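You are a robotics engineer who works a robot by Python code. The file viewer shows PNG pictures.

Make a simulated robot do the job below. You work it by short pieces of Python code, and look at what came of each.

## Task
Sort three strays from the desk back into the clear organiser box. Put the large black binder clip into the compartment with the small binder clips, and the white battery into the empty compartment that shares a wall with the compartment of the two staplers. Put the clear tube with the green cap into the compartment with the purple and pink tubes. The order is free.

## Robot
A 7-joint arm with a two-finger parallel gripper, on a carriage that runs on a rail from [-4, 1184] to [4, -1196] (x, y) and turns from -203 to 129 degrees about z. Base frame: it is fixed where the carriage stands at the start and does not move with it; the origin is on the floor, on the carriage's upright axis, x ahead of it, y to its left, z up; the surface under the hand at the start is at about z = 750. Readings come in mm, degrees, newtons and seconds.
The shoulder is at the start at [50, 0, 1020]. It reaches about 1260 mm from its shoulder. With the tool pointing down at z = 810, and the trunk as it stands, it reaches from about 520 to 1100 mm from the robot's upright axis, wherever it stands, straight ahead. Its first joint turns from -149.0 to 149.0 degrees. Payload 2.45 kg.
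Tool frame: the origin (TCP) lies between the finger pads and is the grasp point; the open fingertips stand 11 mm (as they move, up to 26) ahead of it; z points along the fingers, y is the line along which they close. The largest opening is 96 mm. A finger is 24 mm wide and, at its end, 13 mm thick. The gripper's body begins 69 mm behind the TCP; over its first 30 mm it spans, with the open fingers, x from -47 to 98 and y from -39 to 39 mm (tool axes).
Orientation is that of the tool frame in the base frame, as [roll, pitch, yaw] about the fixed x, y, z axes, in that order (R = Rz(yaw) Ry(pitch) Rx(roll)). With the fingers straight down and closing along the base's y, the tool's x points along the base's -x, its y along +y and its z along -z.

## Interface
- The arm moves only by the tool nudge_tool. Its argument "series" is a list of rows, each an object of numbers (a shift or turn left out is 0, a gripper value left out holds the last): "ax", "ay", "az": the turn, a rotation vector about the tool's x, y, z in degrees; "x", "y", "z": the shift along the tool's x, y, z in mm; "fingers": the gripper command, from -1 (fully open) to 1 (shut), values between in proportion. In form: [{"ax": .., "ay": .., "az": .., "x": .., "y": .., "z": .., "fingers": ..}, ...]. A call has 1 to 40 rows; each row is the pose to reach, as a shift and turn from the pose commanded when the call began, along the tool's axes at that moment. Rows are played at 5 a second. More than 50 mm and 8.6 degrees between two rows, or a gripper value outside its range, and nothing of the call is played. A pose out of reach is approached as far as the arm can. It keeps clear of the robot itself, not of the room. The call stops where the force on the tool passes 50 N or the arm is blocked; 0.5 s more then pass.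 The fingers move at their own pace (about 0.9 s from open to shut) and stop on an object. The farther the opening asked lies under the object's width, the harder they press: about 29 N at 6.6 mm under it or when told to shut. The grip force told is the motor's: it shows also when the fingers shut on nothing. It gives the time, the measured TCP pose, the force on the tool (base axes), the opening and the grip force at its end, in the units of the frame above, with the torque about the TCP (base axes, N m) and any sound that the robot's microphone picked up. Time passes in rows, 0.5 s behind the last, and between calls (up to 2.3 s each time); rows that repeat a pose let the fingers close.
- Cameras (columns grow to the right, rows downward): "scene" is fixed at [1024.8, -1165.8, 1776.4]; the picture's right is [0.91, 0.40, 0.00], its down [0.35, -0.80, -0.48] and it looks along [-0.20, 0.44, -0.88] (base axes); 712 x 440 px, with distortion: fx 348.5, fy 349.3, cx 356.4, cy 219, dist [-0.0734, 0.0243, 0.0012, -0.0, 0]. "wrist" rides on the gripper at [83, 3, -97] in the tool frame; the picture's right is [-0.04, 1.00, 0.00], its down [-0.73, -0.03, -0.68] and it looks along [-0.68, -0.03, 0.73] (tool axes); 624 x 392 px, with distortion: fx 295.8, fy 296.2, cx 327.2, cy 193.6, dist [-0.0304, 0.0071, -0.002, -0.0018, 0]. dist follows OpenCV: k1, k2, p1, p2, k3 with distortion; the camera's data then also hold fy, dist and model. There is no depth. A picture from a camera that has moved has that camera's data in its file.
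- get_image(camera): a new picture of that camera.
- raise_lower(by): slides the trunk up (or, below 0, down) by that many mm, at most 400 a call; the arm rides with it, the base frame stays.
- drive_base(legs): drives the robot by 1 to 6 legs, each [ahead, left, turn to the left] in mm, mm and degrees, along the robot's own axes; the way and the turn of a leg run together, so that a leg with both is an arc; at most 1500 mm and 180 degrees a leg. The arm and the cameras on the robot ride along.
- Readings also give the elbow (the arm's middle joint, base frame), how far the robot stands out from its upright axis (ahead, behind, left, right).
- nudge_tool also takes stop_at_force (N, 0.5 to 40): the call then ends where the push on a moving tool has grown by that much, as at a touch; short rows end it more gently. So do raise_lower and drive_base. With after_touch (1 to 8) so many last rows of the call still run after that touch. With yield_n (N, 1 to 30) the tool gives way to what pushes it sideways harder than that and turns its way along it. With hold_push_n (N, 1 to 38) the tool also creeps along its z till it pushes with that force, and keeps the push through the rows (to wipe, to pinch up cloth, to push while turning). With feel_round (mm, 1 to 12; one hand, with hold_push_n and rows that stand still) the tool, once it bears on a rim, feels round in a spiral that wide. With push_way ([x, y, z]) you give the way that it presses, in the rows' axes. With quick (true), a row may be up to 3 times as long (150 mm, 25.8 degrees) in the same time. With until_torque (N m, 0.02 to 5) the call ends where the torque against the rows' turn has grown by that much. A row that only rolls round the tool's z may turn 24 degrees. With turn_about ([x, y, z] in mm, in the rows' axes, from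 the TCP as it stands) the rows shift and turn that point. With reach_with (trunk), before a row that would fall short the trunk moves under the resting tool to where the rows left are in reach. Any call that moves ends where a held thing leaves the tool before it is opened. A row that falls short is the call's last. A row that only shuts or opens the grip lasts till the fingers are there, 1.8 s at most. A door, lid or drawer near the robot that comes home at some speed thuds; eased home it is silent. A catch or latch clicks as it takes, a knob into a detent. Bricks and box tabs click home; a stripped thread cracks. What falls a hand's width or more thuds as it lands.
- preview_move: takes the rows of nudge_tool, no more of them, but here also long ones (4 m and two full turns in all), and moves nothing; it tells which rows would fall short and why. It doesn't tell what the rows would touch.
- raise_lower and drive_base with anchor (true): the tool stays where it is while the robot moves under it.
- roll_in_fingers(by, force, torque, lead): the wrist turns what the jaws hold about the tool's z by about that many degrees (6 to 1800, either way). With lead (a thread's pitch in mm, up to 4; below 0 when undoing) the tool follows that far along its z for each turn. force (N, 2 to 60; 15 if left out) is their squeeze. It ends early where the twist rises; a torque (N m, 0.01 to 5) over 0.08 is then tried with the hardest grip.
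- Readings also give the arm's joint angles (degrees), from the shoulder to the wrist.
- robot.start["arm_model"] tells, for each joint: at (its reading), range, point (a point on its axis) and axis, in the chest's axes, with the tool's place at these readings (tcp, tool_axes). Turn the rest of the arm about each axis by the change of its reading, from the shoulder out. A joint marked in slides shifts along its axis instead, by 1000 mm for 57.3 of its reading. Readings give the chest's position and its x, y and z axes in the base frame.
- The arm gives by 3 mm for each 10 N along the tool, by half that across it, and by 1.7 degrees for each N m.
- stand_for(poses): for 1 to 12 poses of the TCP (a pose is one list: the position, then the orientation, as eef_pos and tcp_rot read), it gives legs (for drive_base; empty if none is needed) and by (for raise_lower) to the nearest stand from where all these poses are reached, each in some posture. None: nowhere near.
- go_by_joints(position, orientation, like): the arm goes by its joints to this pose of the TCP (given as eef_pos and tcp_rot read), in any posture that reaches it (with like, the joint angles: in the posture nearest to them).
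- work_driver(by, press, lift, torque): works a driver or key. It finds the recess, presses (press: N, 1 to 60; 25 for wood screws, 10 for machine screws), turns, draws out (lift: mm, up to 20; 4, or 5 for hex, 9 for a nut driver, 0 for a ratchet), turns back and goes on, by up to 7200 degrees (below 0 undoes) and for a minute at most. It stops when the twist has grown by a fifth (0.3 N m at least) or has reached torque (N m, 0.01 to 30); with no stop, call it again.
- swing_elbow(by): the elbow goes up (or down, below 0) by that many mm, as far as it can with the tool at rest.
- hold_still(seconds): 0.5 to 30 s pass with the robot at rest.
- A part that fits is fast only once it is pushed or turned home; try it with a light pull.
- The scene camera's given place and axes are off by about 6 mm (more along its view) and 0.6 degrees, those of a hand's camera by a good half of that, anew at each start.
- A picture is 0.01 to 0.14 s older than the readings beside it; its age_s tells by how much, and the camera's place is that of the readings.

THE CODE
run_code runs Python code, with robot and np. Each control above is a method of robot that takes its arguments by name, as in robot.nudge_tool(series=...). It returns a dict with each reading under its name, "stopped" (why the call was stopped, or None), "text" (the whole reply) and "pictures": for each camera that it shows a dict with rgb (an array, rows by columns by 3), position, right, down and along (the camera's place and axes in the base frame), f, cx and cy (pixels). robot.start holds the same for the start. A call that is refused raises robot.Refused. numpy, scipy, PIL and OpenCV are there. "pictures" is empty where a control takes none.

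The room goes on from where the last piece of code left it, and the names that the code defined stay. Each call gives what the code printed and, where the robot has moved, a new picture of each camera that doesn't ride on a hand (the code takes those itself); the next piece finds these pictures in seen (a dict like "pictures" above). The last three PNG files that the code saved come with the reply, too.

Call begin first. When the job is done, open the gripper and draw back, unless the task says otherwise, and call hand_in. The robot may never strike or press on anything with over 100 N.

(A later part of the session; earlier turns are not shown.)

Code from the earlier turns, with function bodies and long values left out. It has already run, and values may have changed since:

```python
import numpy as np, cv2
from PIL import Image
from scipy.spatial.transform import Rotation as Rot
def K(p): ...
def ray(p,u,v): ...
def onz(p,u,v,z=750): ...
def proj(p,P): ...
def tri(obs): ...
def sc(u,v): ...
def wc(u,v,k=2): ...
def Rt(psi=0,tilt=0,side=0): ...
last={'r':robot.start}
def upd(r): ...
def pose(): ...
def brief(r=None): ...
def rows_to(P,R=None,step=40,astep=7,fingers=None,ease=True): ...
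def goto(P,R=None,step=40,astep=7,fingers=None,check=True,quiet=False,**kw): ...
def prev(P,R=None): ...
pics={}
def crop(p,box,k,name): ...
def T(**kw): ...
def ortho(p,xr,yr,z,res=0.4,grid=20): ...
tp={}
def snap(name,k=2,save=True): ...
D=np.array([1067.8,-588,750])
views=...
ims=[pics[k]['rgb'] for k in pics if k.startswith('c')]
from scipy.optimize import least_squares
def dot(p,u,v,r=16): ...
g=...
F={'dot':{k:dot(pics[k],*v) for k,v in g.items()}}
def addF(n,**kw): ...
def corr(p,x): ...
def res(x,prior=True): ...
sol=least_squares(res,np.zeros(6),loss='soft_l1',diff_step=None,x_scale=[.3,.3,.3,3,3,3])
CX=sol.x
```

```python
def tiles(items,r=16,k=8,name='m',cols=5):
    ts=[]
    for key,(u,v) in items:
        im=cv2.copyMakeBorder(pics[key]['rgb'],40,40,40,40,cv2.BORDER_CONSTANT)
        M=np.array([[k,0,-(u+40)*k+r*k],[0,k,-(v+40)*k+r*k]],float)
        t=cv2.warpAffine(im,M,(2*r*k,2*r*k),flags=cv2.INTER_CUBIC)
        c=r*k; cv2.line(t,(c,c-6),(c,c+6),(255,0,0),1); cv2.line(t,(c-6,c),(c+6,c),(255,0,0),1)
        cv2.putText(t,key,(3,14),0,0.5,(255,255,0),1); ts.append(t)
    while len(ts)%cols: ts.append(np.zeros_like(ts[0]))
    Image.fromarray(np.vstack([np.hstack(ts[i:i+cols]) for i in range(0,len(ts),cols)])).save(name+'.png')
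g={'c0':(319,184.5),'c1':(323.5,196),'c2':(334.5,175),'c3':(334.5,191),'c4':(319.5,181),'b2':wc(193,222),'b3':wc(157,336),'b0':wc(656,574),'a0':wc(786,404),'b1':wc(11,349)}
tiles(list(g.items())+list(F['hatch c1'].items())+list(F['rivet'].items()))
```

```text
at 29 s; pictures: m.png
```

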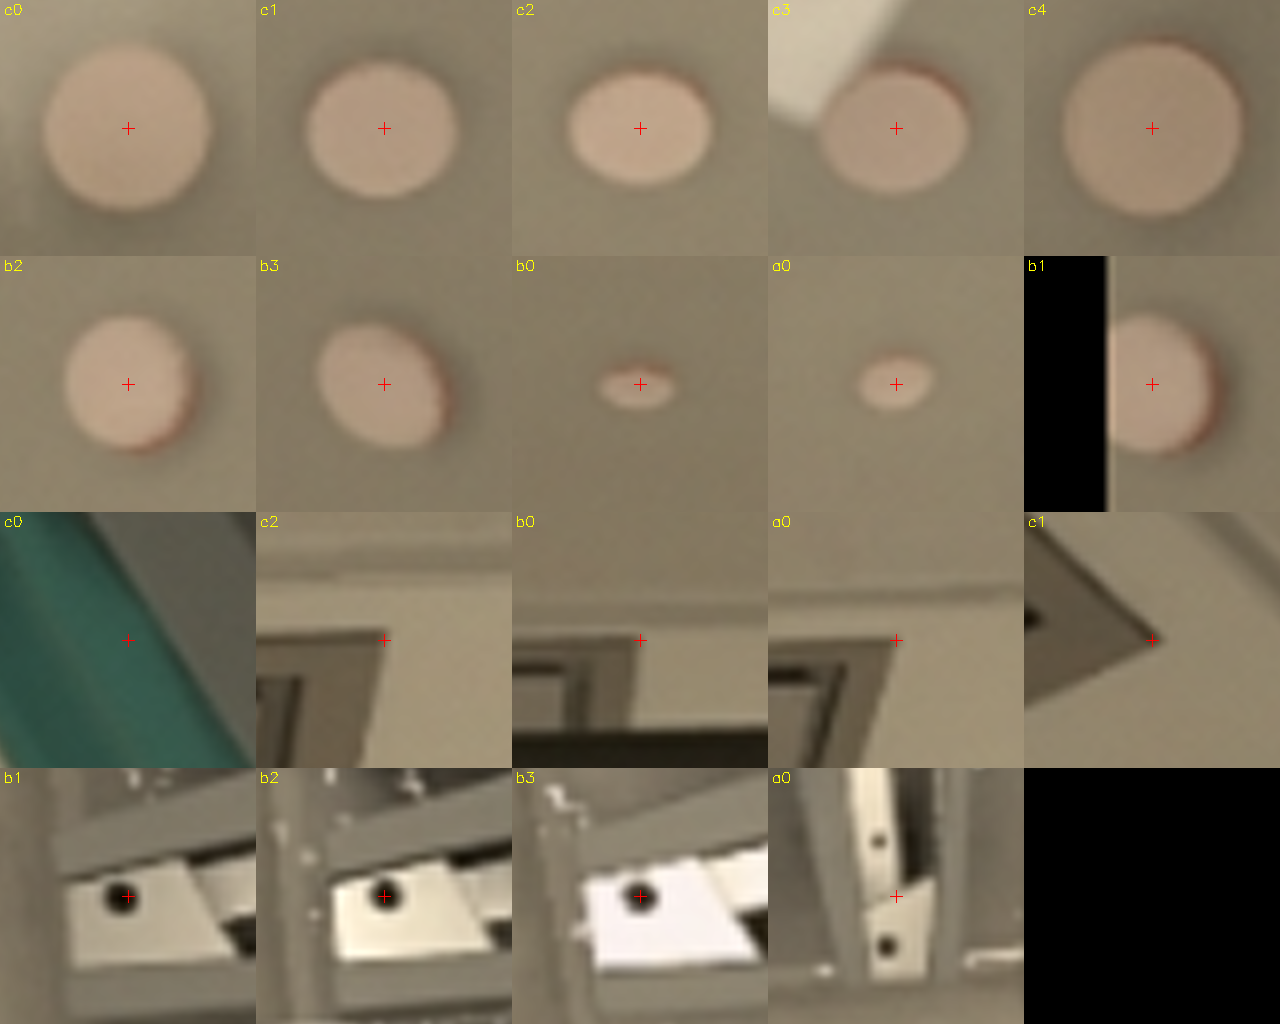

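```python
def sh(t,du,dv): return (t[0]+du/8,t[1]+dv/8)
F['dot']={'c0':sh(g['c0'],-1,0),'c1':sh(g['c1'],-2,1),'c2':sh(g['c2'],0,0),'c3':sh(g['c3'],-1,3),'c4':sh(g['c4'],1,0),'b2':sh(g['b2'],-1,-1),'b3':sh(g['b3'],-3,2),'b0':sh(g['b0'],-3,4),'a0':sh(g['a0'],0,0),'b1':sh(g['b1'],-2,0)}
h=F['hatch c1']; F['hatch c1']={'c2':sh(h['c2'],2,-9),'b0':sh(h['b0'],-1,-3),'a0':sh(h['a0'],0,-2),'c1':sh(h['c1'],12,0)}
h=F['rivet']; F['rivet']={'b1':sh(h['b1'],-7,2),'b2':sh(h['b2'],2,-1),'b3':h['b3'],'a0':sh(h['a0'],-10,50)}
sol=least_squares(res,np.zeros(6),loss='soft_l1',x_scale=[.3,.3,.3,3,3,3]); CX=sol.x
print(np.round(CX,2).tolist(),np.std(res(np.zeros(6),False)),np.std(res(CX,False)))
for n,o in F.items(): print(n,tri([(corr(pics[k],CX),*o[k]) for k in o]))
def C(k): return corr(pics[k],CX)
def T(**kw): return tri([(C(k),*wc(*v)) for k,v in kw.items()])
print('div1 far top',T(b1=(277,273),b2=(484,121),b3=(432,290),b0=(608,510)))
print('div1 near top',T(b1=(840,229),b2=(1016,81),b3=(972,252)))
print('div2 far top',T(b2=(501,331),b3=(468,478),b0=(746,500)))
print('div2 near top',T(b1=(848,453),b2=(1019,292)))
print('mid -y top',T(b1=(533,38),b3=(676,44)))
print('mid +y top',T(b2=(773,527),b3=(711,630)))
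```

```text
[-0.23, 0.01, 0.38, 0.62, 1.66, 5.51] 2.2800461597867065 0.6120895233004706
dot (array([1054.4, -586.5,  753.8]), array([0.7, 0.3, 1.1, 0.3, 0.6, 1.1, 1. , 0.5, 0.5, 0.5]))
purple end (array([ 714.2, -598. ,  759.9]), array([0.5, 1. , 0.5]))
pink end (array([ 713.4, -532.3,  759.7]), array([0.8, 0.7, 0.2]))
clipA (array([ 833.9, -494. ,  756.1]), array([0.6, 0.5, 0.6, 0. , 0.7]))
clipB (array([ 832.2, -450.2,  757.6]), array([0.7, 0.2, 0.5, 0.3, 0.5]))
clipC (array([ 769.8, -454. ,  756.3]), array([0.8, 0.1, 0.6, 0.1, 0.7]))
barcode (array([ 667.4, -662.2,  778.4]), array([1.8, 0.5, 2. , 2.3]))
rivet (array([ 845.3, -643.4,  772.1]), array([0.4, 0.2, 0.6, 0.6]))
hatch c1 (array([1215.7, -500.5,  752.9]), array([0.4, 0.4, 0.7, 0.3]))
div1 far top (array([ 870. , -613. ,  803.8]), array([1.5, 1. , 1.7, 1.6]))
div1 near top (array([ 619.3, -621.7,  798.7]), array([0.4, 1. , 1. ]))
div2 far top (array([ 867.9, -515.1,  801.5]), array([0.7, 1.2, 0.7]))
div2 near top (array([ 618.3, -522.7,  796.6]), array([1.3, 1.3]))
mid -y top (array([ 752. , -713.6,  791.1]), array([0.1, 0.1]))
mid +y top (array([ 741.4, -415.4,  801.6]), array([0.2, 0.2]))
at 29 s; pictures: none, as the robot has not moved
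```

```python
for uv in [(50,235),(215,435)]: print('divider foot',onz(C('a0'),*wc(*uv),750))
for uv in [(0,545),(230,705)]: print('divider foot',onz(C('b0'),*wc(*uv),750))
goto([900,-560,950],Rt(0,0))
r=upd(robot.drive_base(legs=[[0,-400,0]])); print(r['text'])
goto([860,-1000,900],Rt(0,0))
upd(robot.hold_still(seconds=0.5)); snap('d0')
```

```text
divider foot [  835.1 -1209.8   750. ]
divider foot [ 1077.7 -1206.3   750. ]
divider foot [  982.5 -1207.    750. ]
divider foot [ 1402.9 -1214.2   750. ]
{'stopped': None, 'eef_pos': [899.1, -561.5, 949.9], 'tcp_rot': [179.9, -0.1, -179.7], 'ft_force': [0.1, 0.3, -0.3], 'width': 95.9, 'grip_force': 0.1, 'joint angles': [10.6, 99.6, 11.6, 12.2, 0.0, -99.8, -10.6]} []
time_s: 35.7
eef_pos: [900.2, -975.0, 950.6]
tcp_rot: [180.0, -0.1, 180.0]
ft_force: [1.0, -1.5, 0.4]
torque: [-0.01, 0.02, -0.02]
width: 95.9
grip_force: 0.0
joint angles: [10.6, 99.6, 11.6, 12.2, 0.0, -99.8, -10.6]
elbow: [801.8, -957.6, 1151.4]
trunk travel left (down, up): [-525.0, 185.0]
robot x, y, heading: [5.2, -815.8, 0.1]
stands out: [944.0, 218.0, 2210.0, 592.0]
chest position: [1.3, -814.7, 1020.4]
chest axes: [[1.0, -0.0015, 0.0], [0.0015, 1.0, -0.0002], [0.0, 0.0002, 1.0]]
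{'stopped': None, 'eef_pos': [858.7, -1001.4, 900.2], 'tcp_rot': [180.0, -0.1, 180.0], 'ft_force': [0.2, 0.1, 0.6], 'width': 95.9, 'grip_force': 0.1, 'joint angles': [12.9, 96.6, 10.4, 11.0, 0.0, -96.7, -12.9]} []
at 37 s; pictures: scene, d0.png
```

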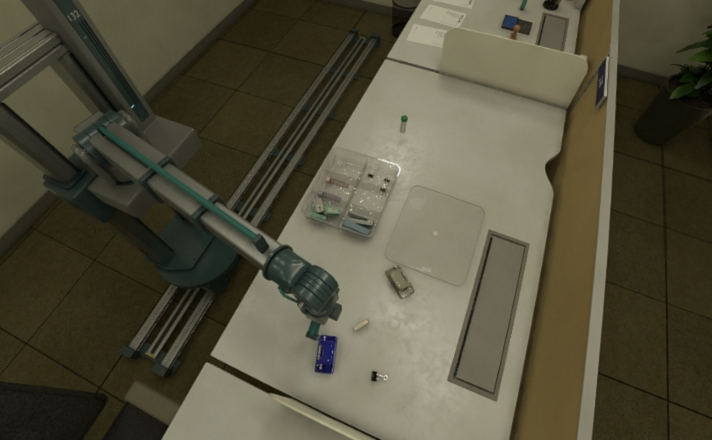

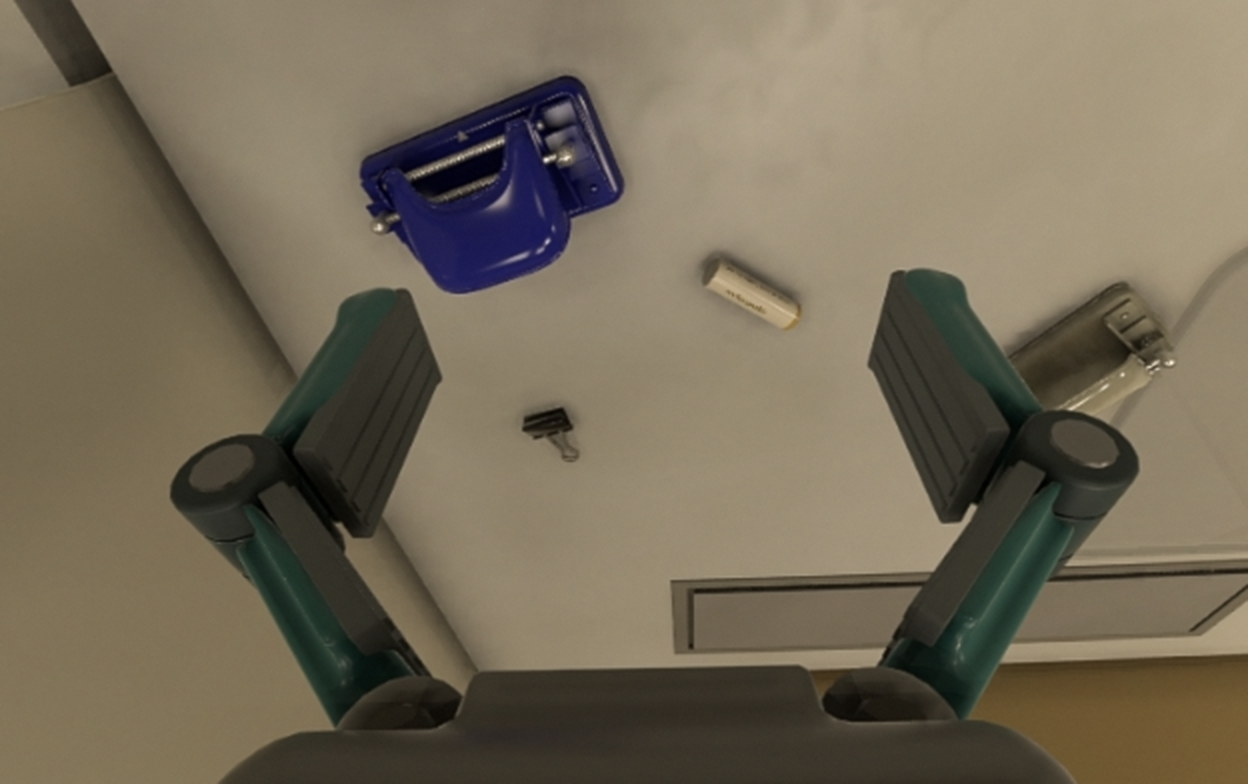

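```python
goto([975,-1070,870],Rt(0,5))
upd(robot.hold_still(seconds=0.5)); snap('d1')
goto([930,-985,880],Rt(57,25))
upd(robot.hold_still(seconds=0.5)); snap('d2')
goto([1010,-1020,880],Rt(-60,25))
upd(robot.hold_still(seconds=0.5)); snap('d3')
```

```text
{'stopped': None, 'eef_pos': [973.9, -1070.2, 869.2], 'tcp_rot': [179.9, -5.1, 179.9], 'ft_force': [0.8, 1.3, 0.0], 'width': 95.9, 'grip_force': 0.0, 'joint angles': [15.0, 93.8, 14.5, 15.1, -1.3, -98.7, -15.2]} []
{'stopped': None, 'eef_pos': [933.4, -985.8, 877.5], 'tcp_rot': [-179.8, -24.9, -123.0], 'ft_force': [-0.2, 1.0, 0.1], 'width': 95.9, 'grip_force': 0.1, 'joint angles': [5.6, 93.4, 13.3, 13.9, -22.8, -104.1, -66.2]} []
{'stopped': None, 'eef_pos': [961.3, -998.4, 878.7], 'tcp_rot': [-179.5, -23.8, -167.8], 'ft_force': [0.0, 0.5, 0.0], 'width': 95.9, 'grip_force': 0.0, 'joint angles': [9.2, 93.2, 15.4, 16.0, -9.9, -115.1, -24.0]} []
at 45 s; pictures: scene, d1.png, d2.png, d3.png
```

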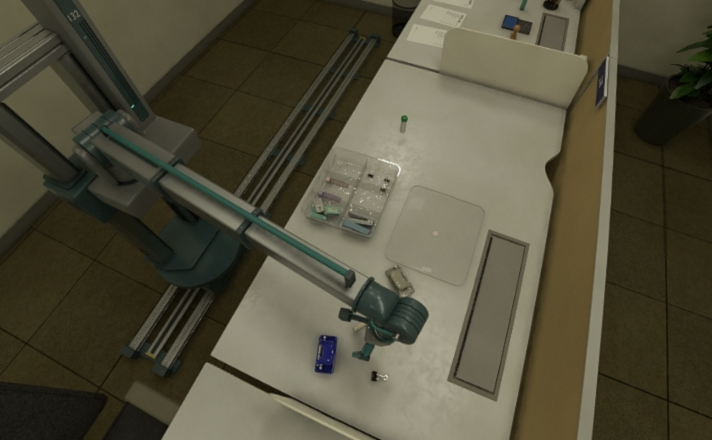

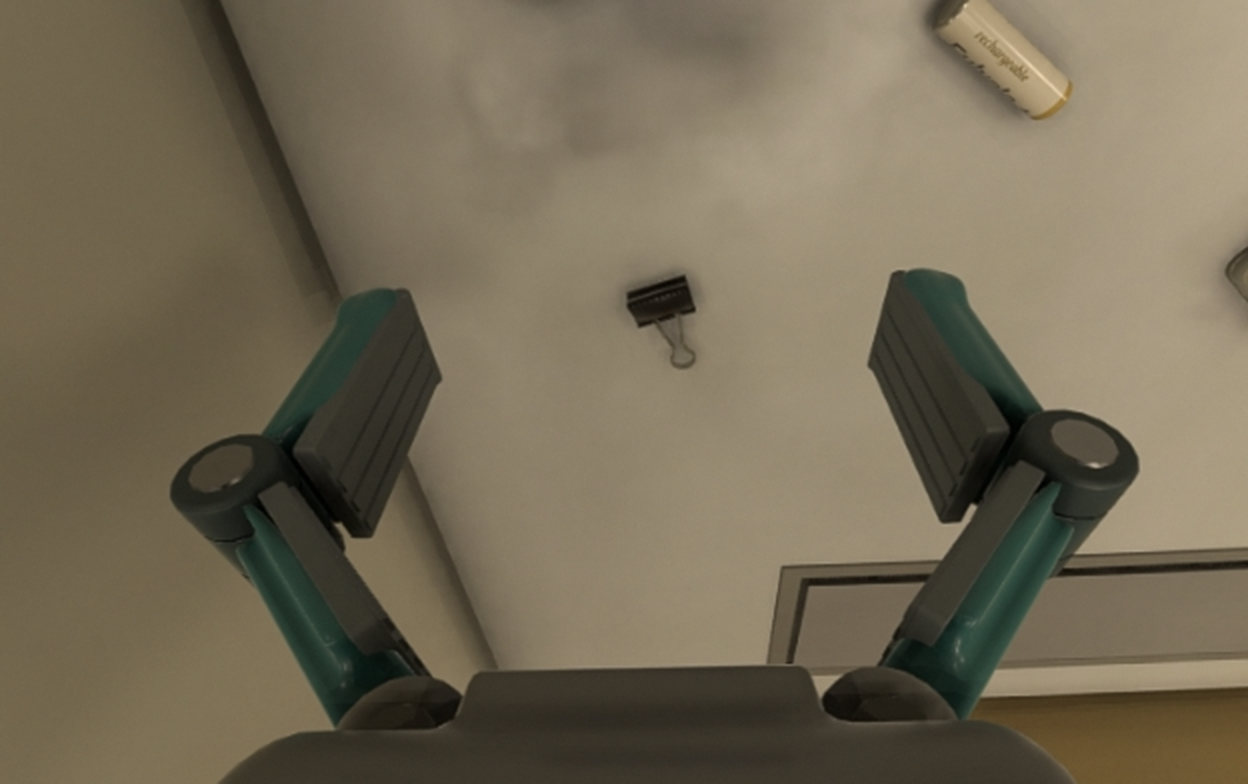

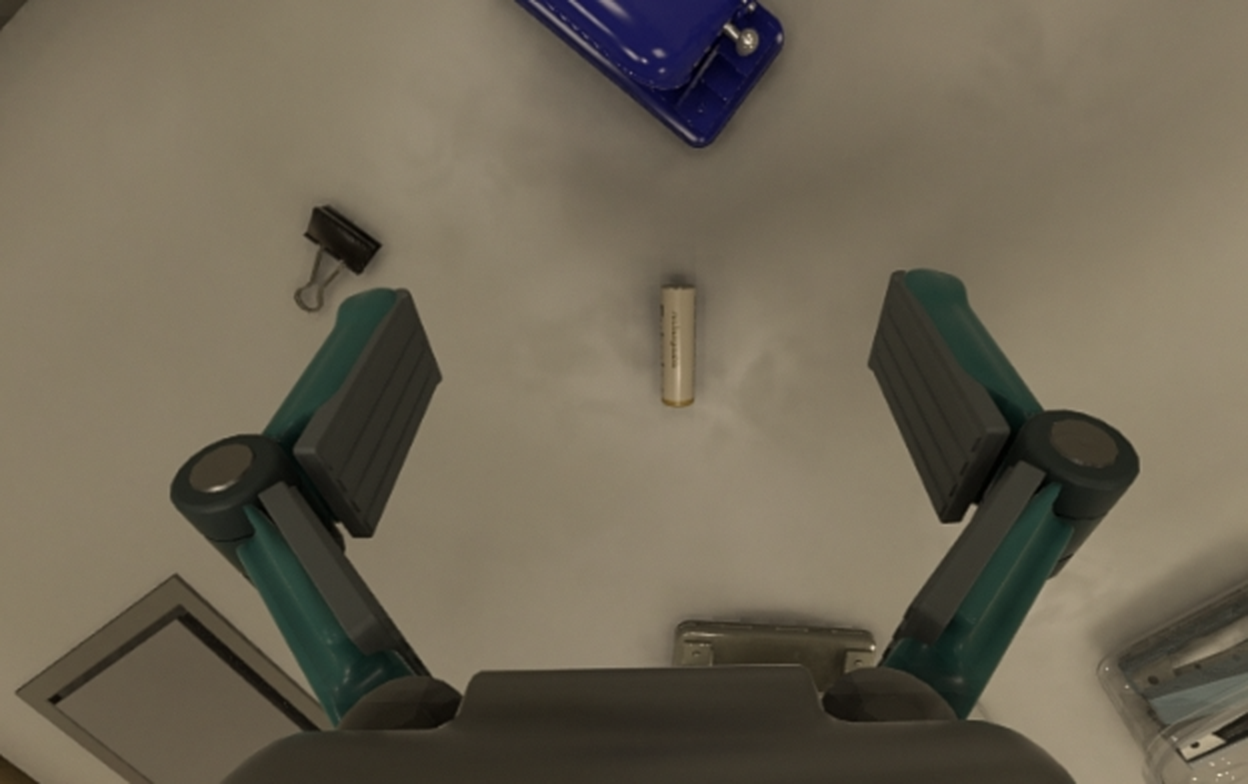

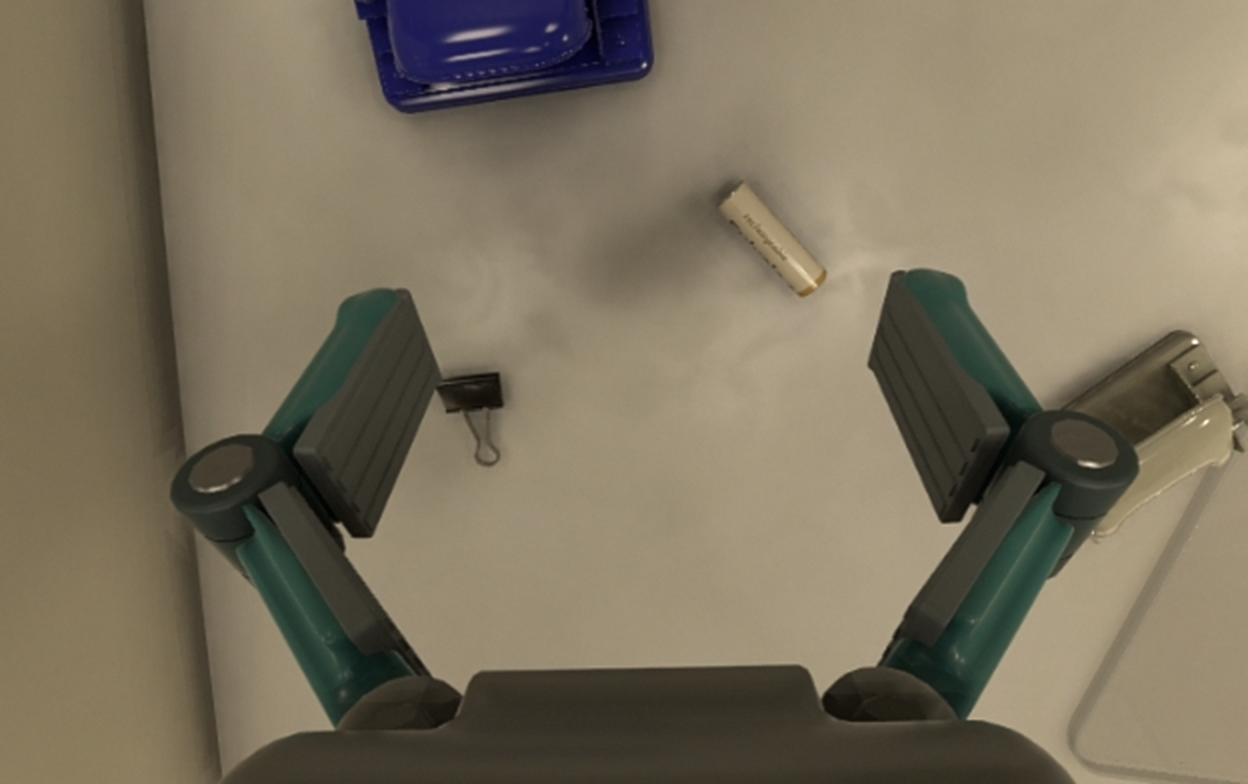

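```python
print(last['r']['text'])
print('bat + end',T(d0=(792,318),d1=(1055,103),d2=(678,402),d3=(812,283)))
print('bat - end',T(d0=(712,270),d1=(949,12),d2=(678,286),d3=(731,195)))
print('bat centre',T(d0=(752,294),d2=(678,345),d3=(772,239),d1=(1003,58)))
print('clip handle ring',T(d0=(570,454),d1=(682,357),d2=(309,297),d3=(487,455)))
print('clip body',T(d0=(548,423),d1=(661,301),d2=(343,240),d3=(470,392)))
print('clip jaw R',T(d0=(573,428),d1=(695,311),d2=(359,274),d3=(503,406)))
print('clip jaw L',T(d0=(533,437),d1=(639,326),d2=(304,236),d3=(446,412)))
print('punch lever',T(d0=(548,262),d2=(660,86),d3=(580,55)))
print('punch lever L',T(d0=(447,288),d3=(408,78)))
Image.fromarray(np.hstack([ortho(C(k),(1010,1100),(-1110,-1030),756,0.2,10) for k in('d1','d2','d3')])).save('o1.png')
Image.fromarray(np.hstack([ortho(C(k),(900,990),(-1000,-920),757,0.2,10) for k in('d0','d2','d3')])).save('o2.png')
```

```text
time_s: 45.3
eef_pos: [961.4, -998.5, 878.8]
tcp_rot: [-179.5, -23.7, -167.9]
ft_force: [-0.3, -0.2, -0.5]
mean force: [0.02, 0.04, 0.07]
torque: [0.01, -0.03, 0.01]
width: 95.9
grip_force: 0.0
joint angles: [9.2, 93.3, 15.4, 16.0, -9.9, -115.0, -24.0]
elbow: [949.1, -962.3, 1070.0]
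trunk travel left (down, up): [-525.0, 185.0]
robot x, y, heading: [3.0, -818.7, -0.2]
stands out: [1098.0, 219.0, 2210.0, 591.0]
chest position: [1.8, -814.9, 1021.8]
chest axes: [[1.0, -0.0016, 0.0], [0.0016, 1.0, 0.0], [0.0, 0.0, 1.0]]
bat + end (array([ 957.6, -937.4,  759.8]), array([1.4, 1.7, 1.2, 0.8]))
bat - end (array([ 930.7, -976.8,  755.6]), array([0.9, 0.9, 0.6, 0.5]))
bat centre (array([ 944. , -957.3,  757.5]), array([1.3, 1. , 0.4, 1.3]))
clip handle ring (array([ 1061.3, -1062.4,   750.8]), array([0.6, 1.6, 0.5, 1.1]))
clip body (array([ 1031. , -1070.9,   752.9]), array([0.6, 1.7, 1. , 1.3]))
clip jaw R (array([ 1035.2, -1056.5,   753.7]), array([0.7, 1.1, 0.7, 0.4]))
clip jaw L (array([ 1042.6, -1081.2,   753.1]), array([1.3, 2. , 1.3, 1. ]))
punch lever (array([  898.3, -1037.7,   796.4]), array([5.4, 1.9, 3.6]))
punch lever L (array([  913.5, -1089. ,   787.6]), array([0.4, 0.4]))
at 45 s; pictures: o1.png, o2.png
```

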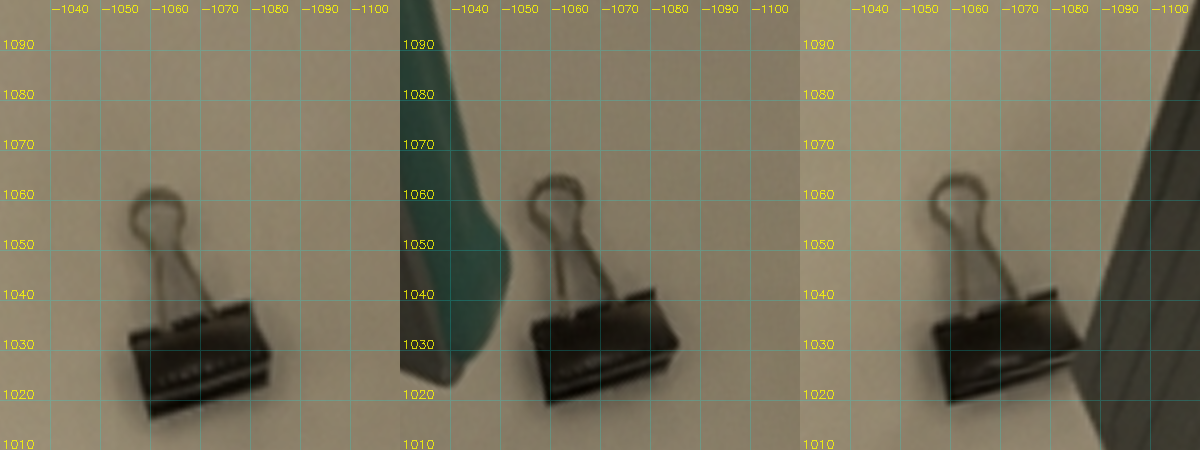

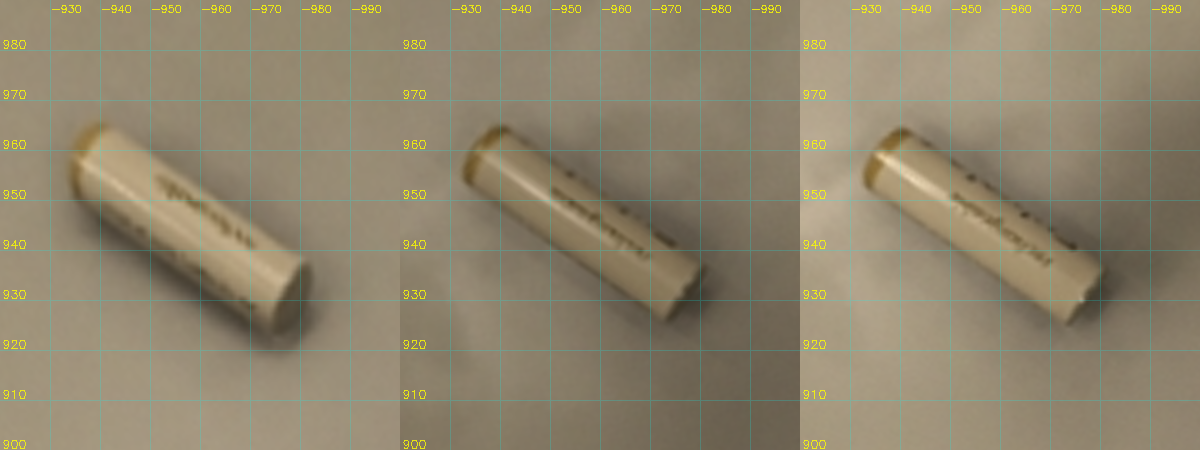

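```python
def fw(w): return float(np.clip(1-w/48,-1,1))
def goto(P,R=None,step=40,astep=7,fingers=None,check=True,quiet=False,**kw):
    rows=rows_to(P,R,step,astep,fingers)
    assert len(rows)<=40,len(rows)
    if check:
        t=robot.preview_move(series=rows)['text']
        assert 'every row is in reach' in t,t
    r=upd(robot.nudge_tool(series=rows,**kw))
    if not quiet: brief(r)
    return r
def grip(f,n=4):
    r=upd(robot.nudge_tool(series=[{'fingers':f}]*n)); brief(r); return r
def rest(s=0.5): return upd(robot.hold_still(seconds=s))
goto([985,-990,860],Rt(55,0))
grip(fw(14))
rest(); snap('e0')
goto([985,-990,790],Rt(55,0))
r=goto([985,-990,768],Rt(55,0),step=1.5,stop_at_force=3); print(r['text'])
r=rest(); print(r['text'])
snap('e1')
goto([985,-990,800],Rt(55,0))
```

```text
{'stopped': None, 'eef_pos': [985.7, -989.0, 860.7], 'tcp_rot': [179.8, -0.3, -125.1], 'ft_force': [-0.4, -0.4, -0.4], 'width': 95.9, 'grip_force': 0.0, 'joint angles': [10.4, 93.4, 13.8, 14.3, -0.2, -93.6, -65.5]} []
{'stopped': None, 'eef_pos': [985.8, -989.0, 860.9], 'tcp_rot': [-179.9, -0.2, -124.9], 'ft_force': [0.2, -0.5, -0.7], 'width': 13.7, 'grip_force': 0.1, 'joint angles': [10.4, 93.4, 13.8, 14.3, -0.2, -93.6, -65.6]} []
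{'stopped': None, 'eef_pos': [983.2, -989.8, 790.8], 'tcp_rot': [180.0, -0.2, -124.9], 'ft_force': [0.4, 0.4, -0.8], 'width': 13.7, 'grip_force': 0.1, 'joint angles': [10.5, 89.2, 13.7, 14.2, -0.2, -89.3, -65.6]} []
{'stopped': "stopped in row 13: the force on the tool changed by as much as was asked; the commanded pose now lies on the row's line, as far along as the tool got", 'eef_pos': [984.8, -989.4, 775.4], 'tcp_rot': [-179.9, -0.1, -124.9], 'ft_force': [-0.1, -0.2, 0.4], 'width': 13.7, 'grip_force': 0.0, 'joint angles': [10.5, 88.4, 13.7, 14.3, -0.1, -88.4, -65.6]} []
time_s: 54.3
eef_pos: [984.8, -989.4, 775.4]
tcp_rot: [-179.9, -0.1, -124.9]
ft_force: [-0.1, -0.2, 0.4]
torque: [0.01, 0.0, -0.01]
width: 13.7
grip_force: 0.0
joint angles: [10.5, 88.4, 13.7, 14.3, -0.1, -88.4, -65.6]
elbow: [885.4, -970.9, 994.9]
joints allow a turn about the tool's z of: [230.0, -100.0]
trunk travel left (down, up): [-525.0, 185.0]
robot x, y, heading: [3.0, -818.7, -0.2]
stands out: [1027.0, 219.0, 2210.0, 591.0]
chest position: [1.7, -814.9, 1021.7]
chest axes: [[1.0, -0.0016, 0.0], [0.0016, 1.0, 0.0], [0.0, 0.0, 1.0]]
stopped in row 13: the force on the tool changed by as much as was asked; the commanded pose now lies on the row's line, as far along as the tool got
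time_s: 54.9
eef_pos: [984.8, -989.4, 775.4]
tcp_rot: [-179.9, -0.1, -124.9]
ft_force: [-1.2, 0.9, 1.0]
mean force: [0.07, -0.39, 0.41]
torque: [-0.01, 0.03, 0.0]
width: 13.7
grip_force: 0.1
joint angles: [10.5, 88.4, 13.7, 14.3, -0.1, -88.4, -65.6]
elbow: [886.1, -968.7, 997.0]
trunk travel left (down, up): [-525.0, 185.0]
robot x, y, heading: [3.0, -818.7, -0.2]
stands out: [1027.0, 219.0, 2210.0, 591.0]
chest position: [1.8, -814.9, 1021.8]
chest axes: [[1.0, -0.0016, 0.0], [0.0016, 1.0, 0.0], [0.0, 0.0, 1.0]]
{'stopped': None, 'eef_pos': [986.2, -991.6, 800.4], 'tcp_rot': [179.6, 0.3, -125.0], 'ft_force': [0.3, -0.2, -0.1], 'width': 13.7, 'grip_force': 0.1, 'joint angles': [10.6, 89.8, 13.8, 14.3, 0.3, -90.1, -65.8]} []
at 56 s; pictures: scene, e0.png, e1.png
```

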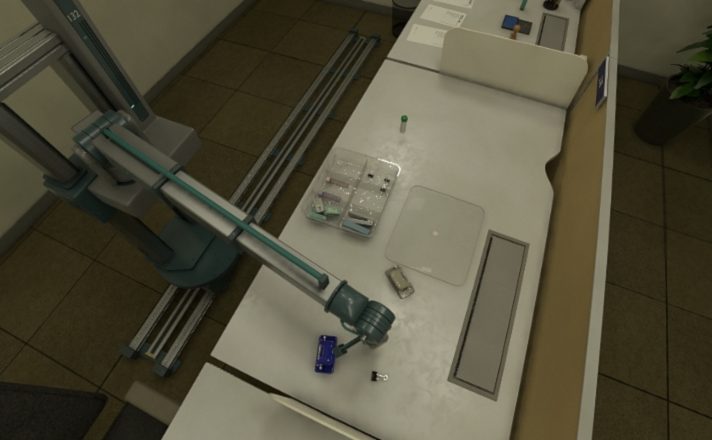

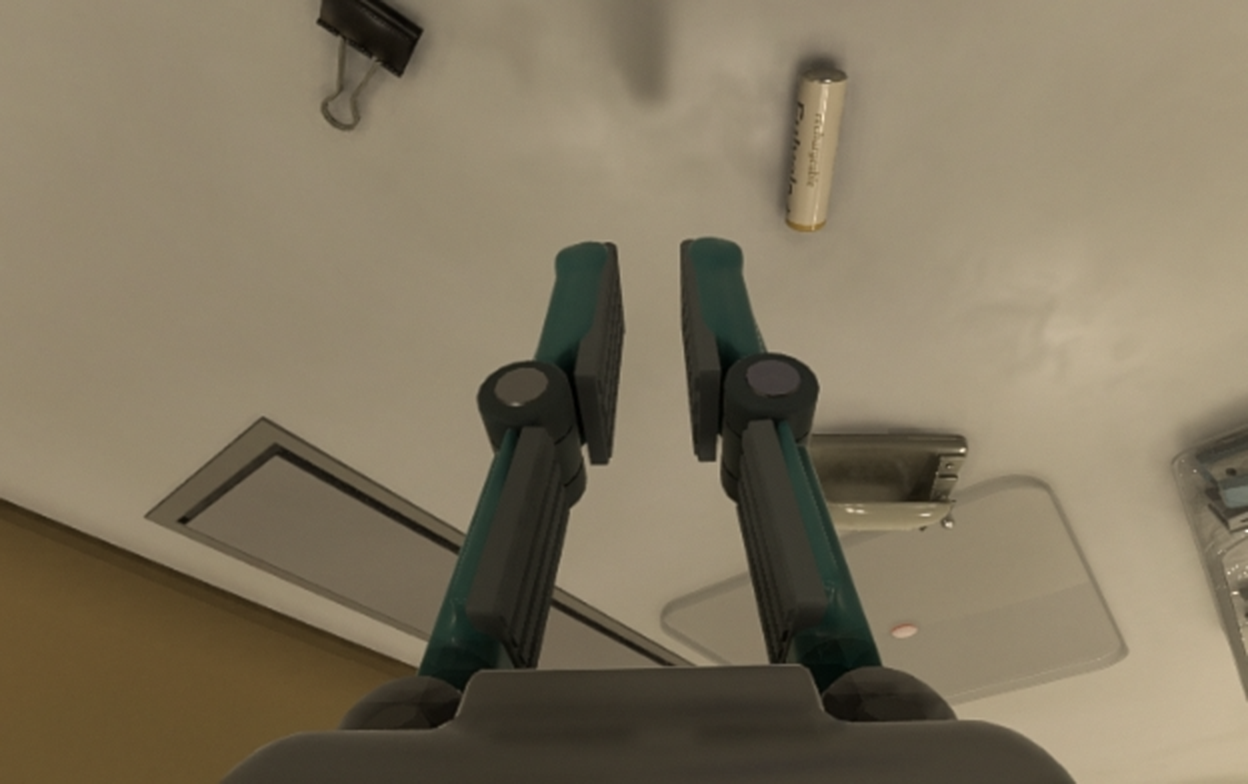

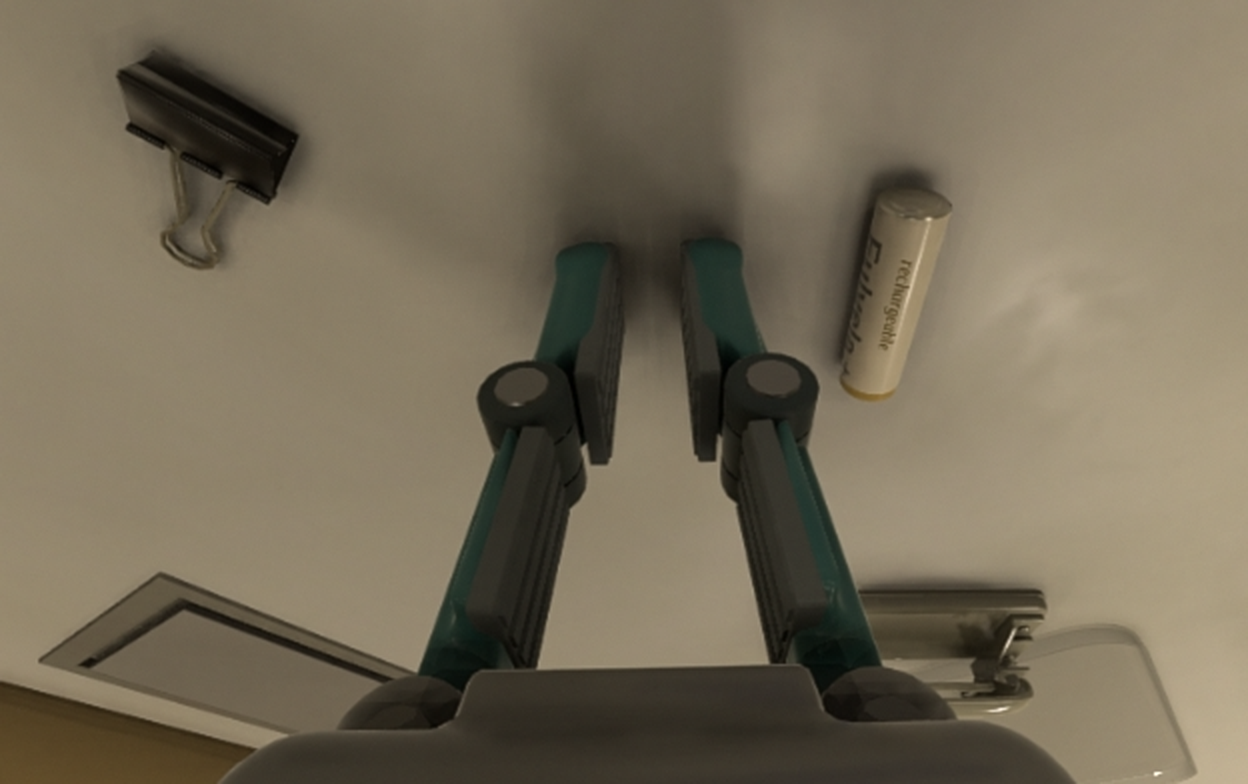

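```python
print(onz(C('e1'),*wc(916,203),757),onz(C('e1'),*wc(868,382),757))
print(T(e0=(815,150),e1=(892,293),d2=(678,345)))
goto([985,-990,825],Rt(55,0),fingers=fw(36))
goto([944.5,-957,825],Rt(55,0))
goto([944.5,-957,797],Rt(55,0),step=10)
rest(); snap('e2'); brief()
def mark(key,pts,name=None,k=2):
    im=np.array(Image.fromarray(pics[key]['rgb']).resize((624*k,392*k),Image.LANCZOS))
    for u,v in proj(C(key),pts):
        cv2.drawMarker(im,(int((u+.5)*k),int((v+.5)*k)),(255,0,0),cv2.MARKER_CROSS,10,1)
    Image.fromarray(im).save((name or key)+'.png')
p,R=pose(); mark('e2',[[p[0]+a*R[0,0],p[1]+a*R[1,0],757] for a in(-25,0,25)])
```

```text
[ 929.9 -976.1  757. ] [ 958.  -935.8  757. ]
(array([ 943.4, -957.3,  756.4]), array([0.7, 1.1, 1.7]))
{'stopped': None, 'eef_pos': [982.9, -989.1, 824.3], 'tcp_rot': [-180.0, -0.2, -124.9], 'ft_force': [0.4, 0.0, 0.4], 'width': 35.6, 'grip_force': 0.0, 'joint angles': [10.5, 91.3, 13.7, 14.2, -0.1, -91.4, -65.6]} []
{'stopped': None, 'eef_pos': [944.4, -955.9, 826.6], 'tcp_rot': [-180.0, -0.2, -124.9], 'ft_force': [0.5, 0.2, -0.9], 'width': 35.6, 'grip_force': 0.0, 'joint angles': [8.8, 91.4, 12.5, 13.0, -0.1, -91.4, -64.0]} []
{'stopped': None, 'eef_pos': [944.4, -956.3, 796.5], 'tcp_rot': [-179.8, 0.3, -125.5], 'ft_force': [-0.7, 0.8, -0.1], 'width': 35.6, 'grip_force': 0.1, 'joint angles': [9.0, 89.5, 12.4, 12.9, 0.2, -89.2, -63.6]} []
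{'stopped': None, 'eef_pos': [944.5, -956.1, 796.4], 'tcp_rot': [-179.7, 0.3, -125.4], 'ft_force': [0.1, 0.6, -0.4], 'width': 35.6, 'grip_force': 0.1, 'joint angles': [9.0, 89.5, 12.4, 12.9, 0.2, -89.2, -63.6]} []
at 60 s; pictures: scene, e2.png
```

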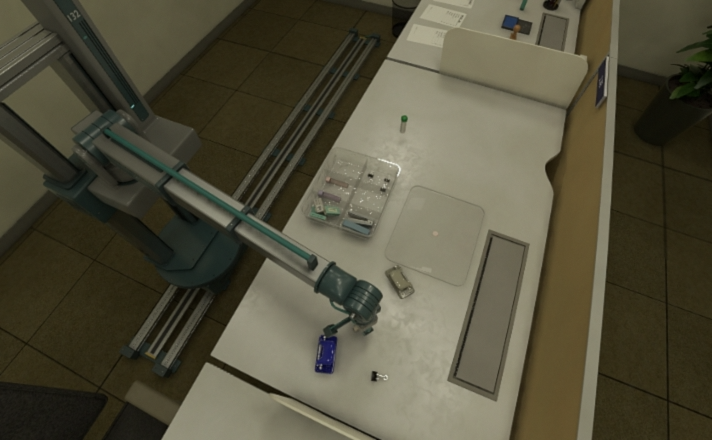

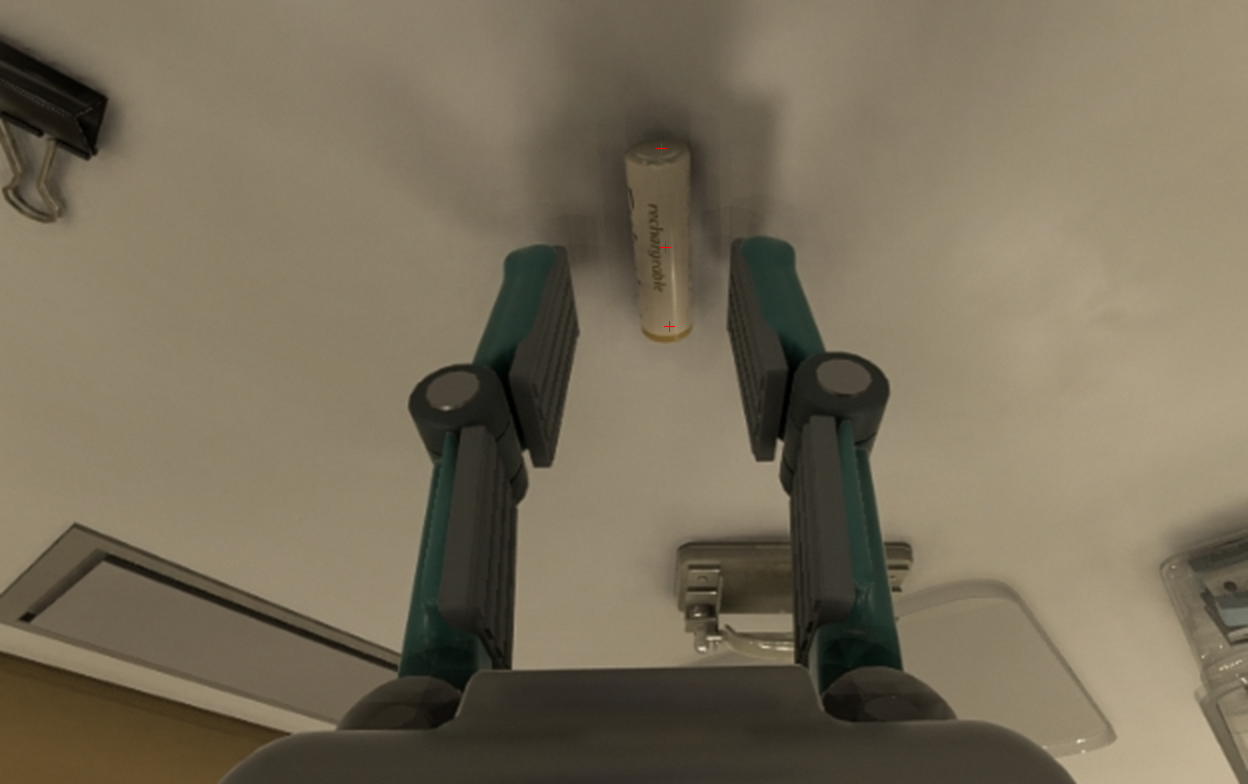

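```python
goto([944.3,-956.7,777.5],Rt(55,0),step=4,stop_at_force=5)
rows=[{'fingers':fw(w)} for w in (30,24,19,15,11,7,4,4,4)]
r=upd(robot.nudge_tool(series=rows)); brief()
snap('e3')
p,R=pose()
goto(p+[0,0,30],R,step=8)
goto(p+[0,0,130],R,step=25)
rest(); snap('e4'); brief()
```

```text
{'stopped': None, 'eef_pos': [946.3, -956.9, 777.6], 'tcp_rot': [179.9, -0.2, -124.9], 'ft_force': [-0.1, -0.5, -0.5], 'width': 35.6, 'grip_force': 0.1, 'joint angles': [8.9, 88.4, 12.5, 13.0, -0.1, -88.5, -64.0]} []
{'stopped': None, 'eef_pos': [946.4, -956.9, 777.4], 'tcp_rot': [179.9, 0.0, -125.0], 'ft_force': [-0.2, 0.0, 0.6], 'width': 14.1, 'grip_force': 28.8, 'joint angles': [8.9, 88.4, 12.5, 13.0, -0.1, -88.5, -64.0]} []
{'stopped': None, 'eef_pos': [946.5, -956.6, 807.0], 'tcp_rot': [179.9, -0.1, -124.9], 'ft_force': [-0.3, 0.5, 0.3], 'width': 7.3, 'grip_force': 2.2, 'joint angles': [8.9, 90.2, 12.5, 13.0, -0.1, -90.3, -64.0]} []
{'stopped': 'stopped in row 4: the held thing left the tool; the commanded pose is now the measured one', 'eef_pos': [945.8, -957.6, 816.9], 'tcp_rot': [179.9, -0.2, -125.0], 'ft_force': [-0.3, -1.0, -0.7], 'width': 3.0, 'grip_force': 0.0, 'joint angles': [9.0, 90.9, 12.5, 13.0, -0.1, -91.1, -64.1]} []
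{'stopped': None, 'eef_pos': [945.8, -957.5, 816.9], 'tcp_rot': [179.9, -0.2, -125.0], 'ft_force': [0.1, 0.0, -0.2], 'width': 3.0, 'grip_force': 0.1, 'joint angles': [9.0, 90.9, 12.5, 13.0, -0.1, -91.0, -64.1]} []
at 68 s; pictures: scene, e3.png, e4.png
```

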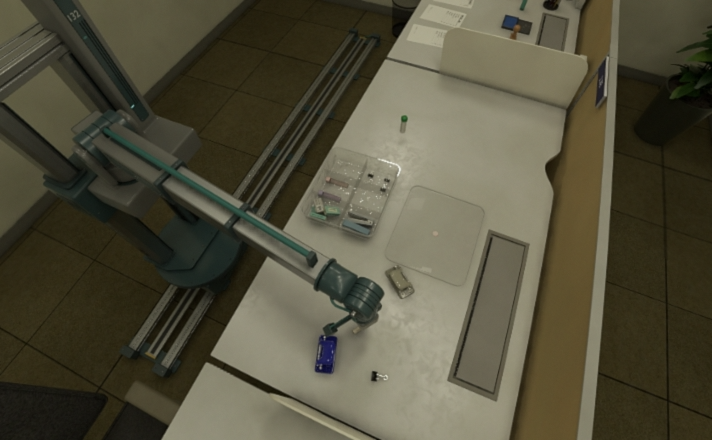

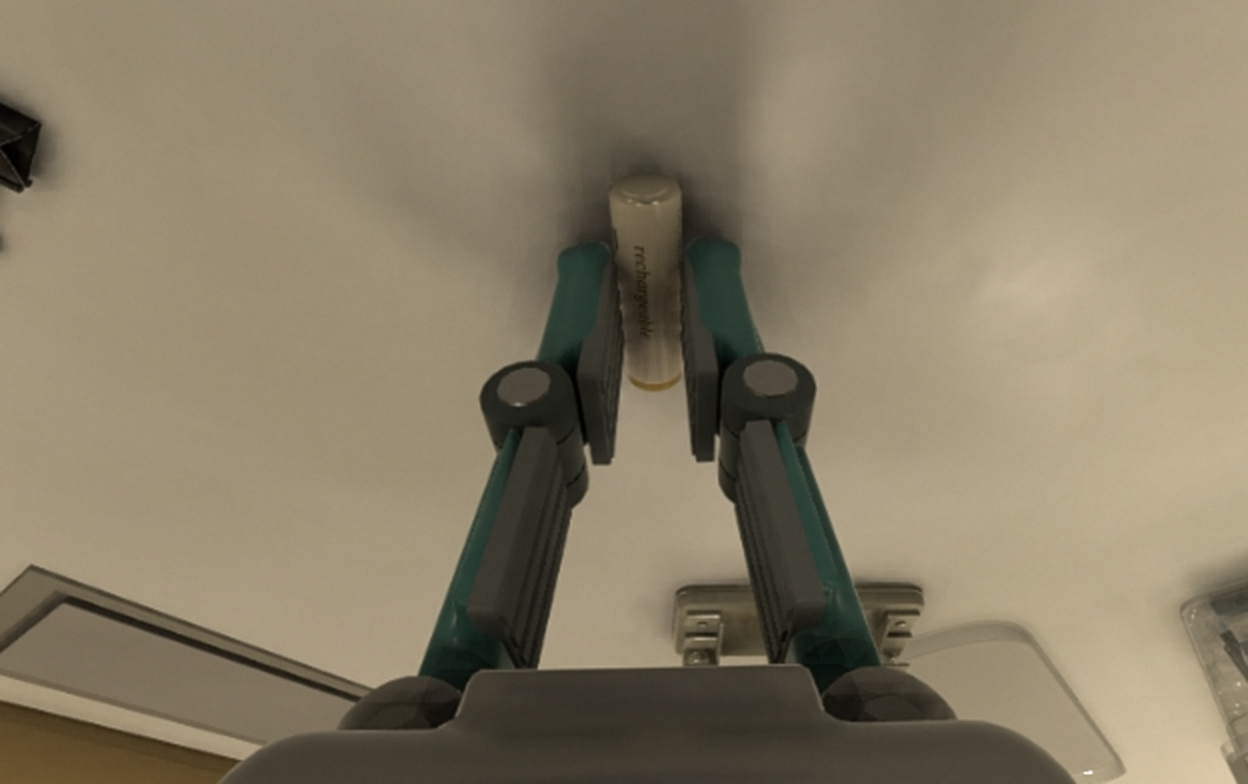

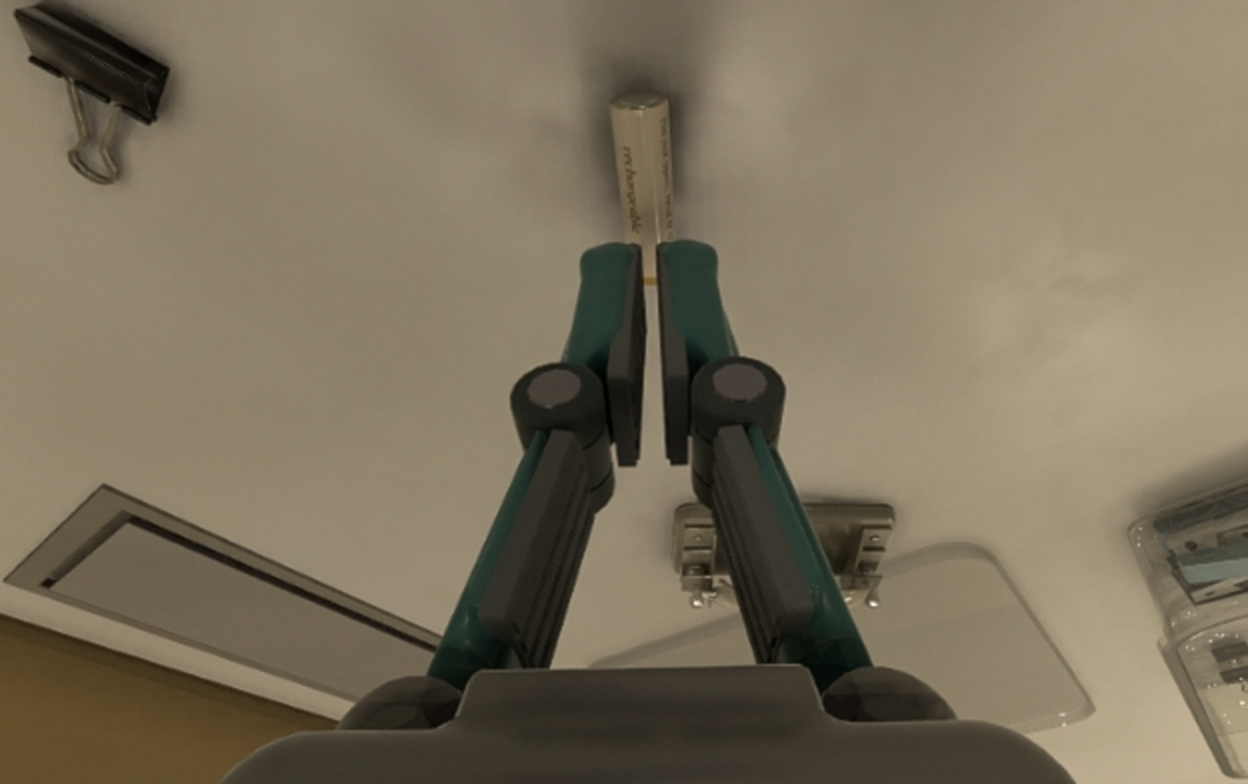

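```python
print(last['r']['text'])
ims=[np.array(Image.fromarray(pics[k]['rgb'][75:255,230:420]).resize((190*4,180*4),Image.BICUBIC)) for k in('e1','e3')]
ims=[(255*(i/255.)**0.6).astype('u1') for i in ims]
Image.fromarray(np.hstack(ims)).save('m.png')
```

```text
time_s: 68.3
eef_pos: [945.8, -957.5, 816.9]
tcp_rot: [179.9, -0.2, -125.0]
ft_force: [0.1, 0.0, -0.2]
mean force: [0.08, -0.03, -0.13]
torque: [-0.01, 0.0, -0.01]
width: 3.0
grip_force: 0.1
joint angles: [9.0, 90.9, 12.5, 13.0, -0.1, -91.0, -64.1]
elbow: [848.8, -941.3, 1031.9]
trunk travel left (down, up): [-525.0, 185.0]
robot x, y, heading: [3.0, -818.7, -0.2]
stands out: [988.0, 219.0, 2210.0, 591.0]
chest position: [1.8, -814.9, 1021.8]
chest axes: [[1.0, -0.0016, 0.0], [0.0016, 1.0, 0.0], [0.0, 0.0, 1.0]]
at 68 s; pictures: m.png
```

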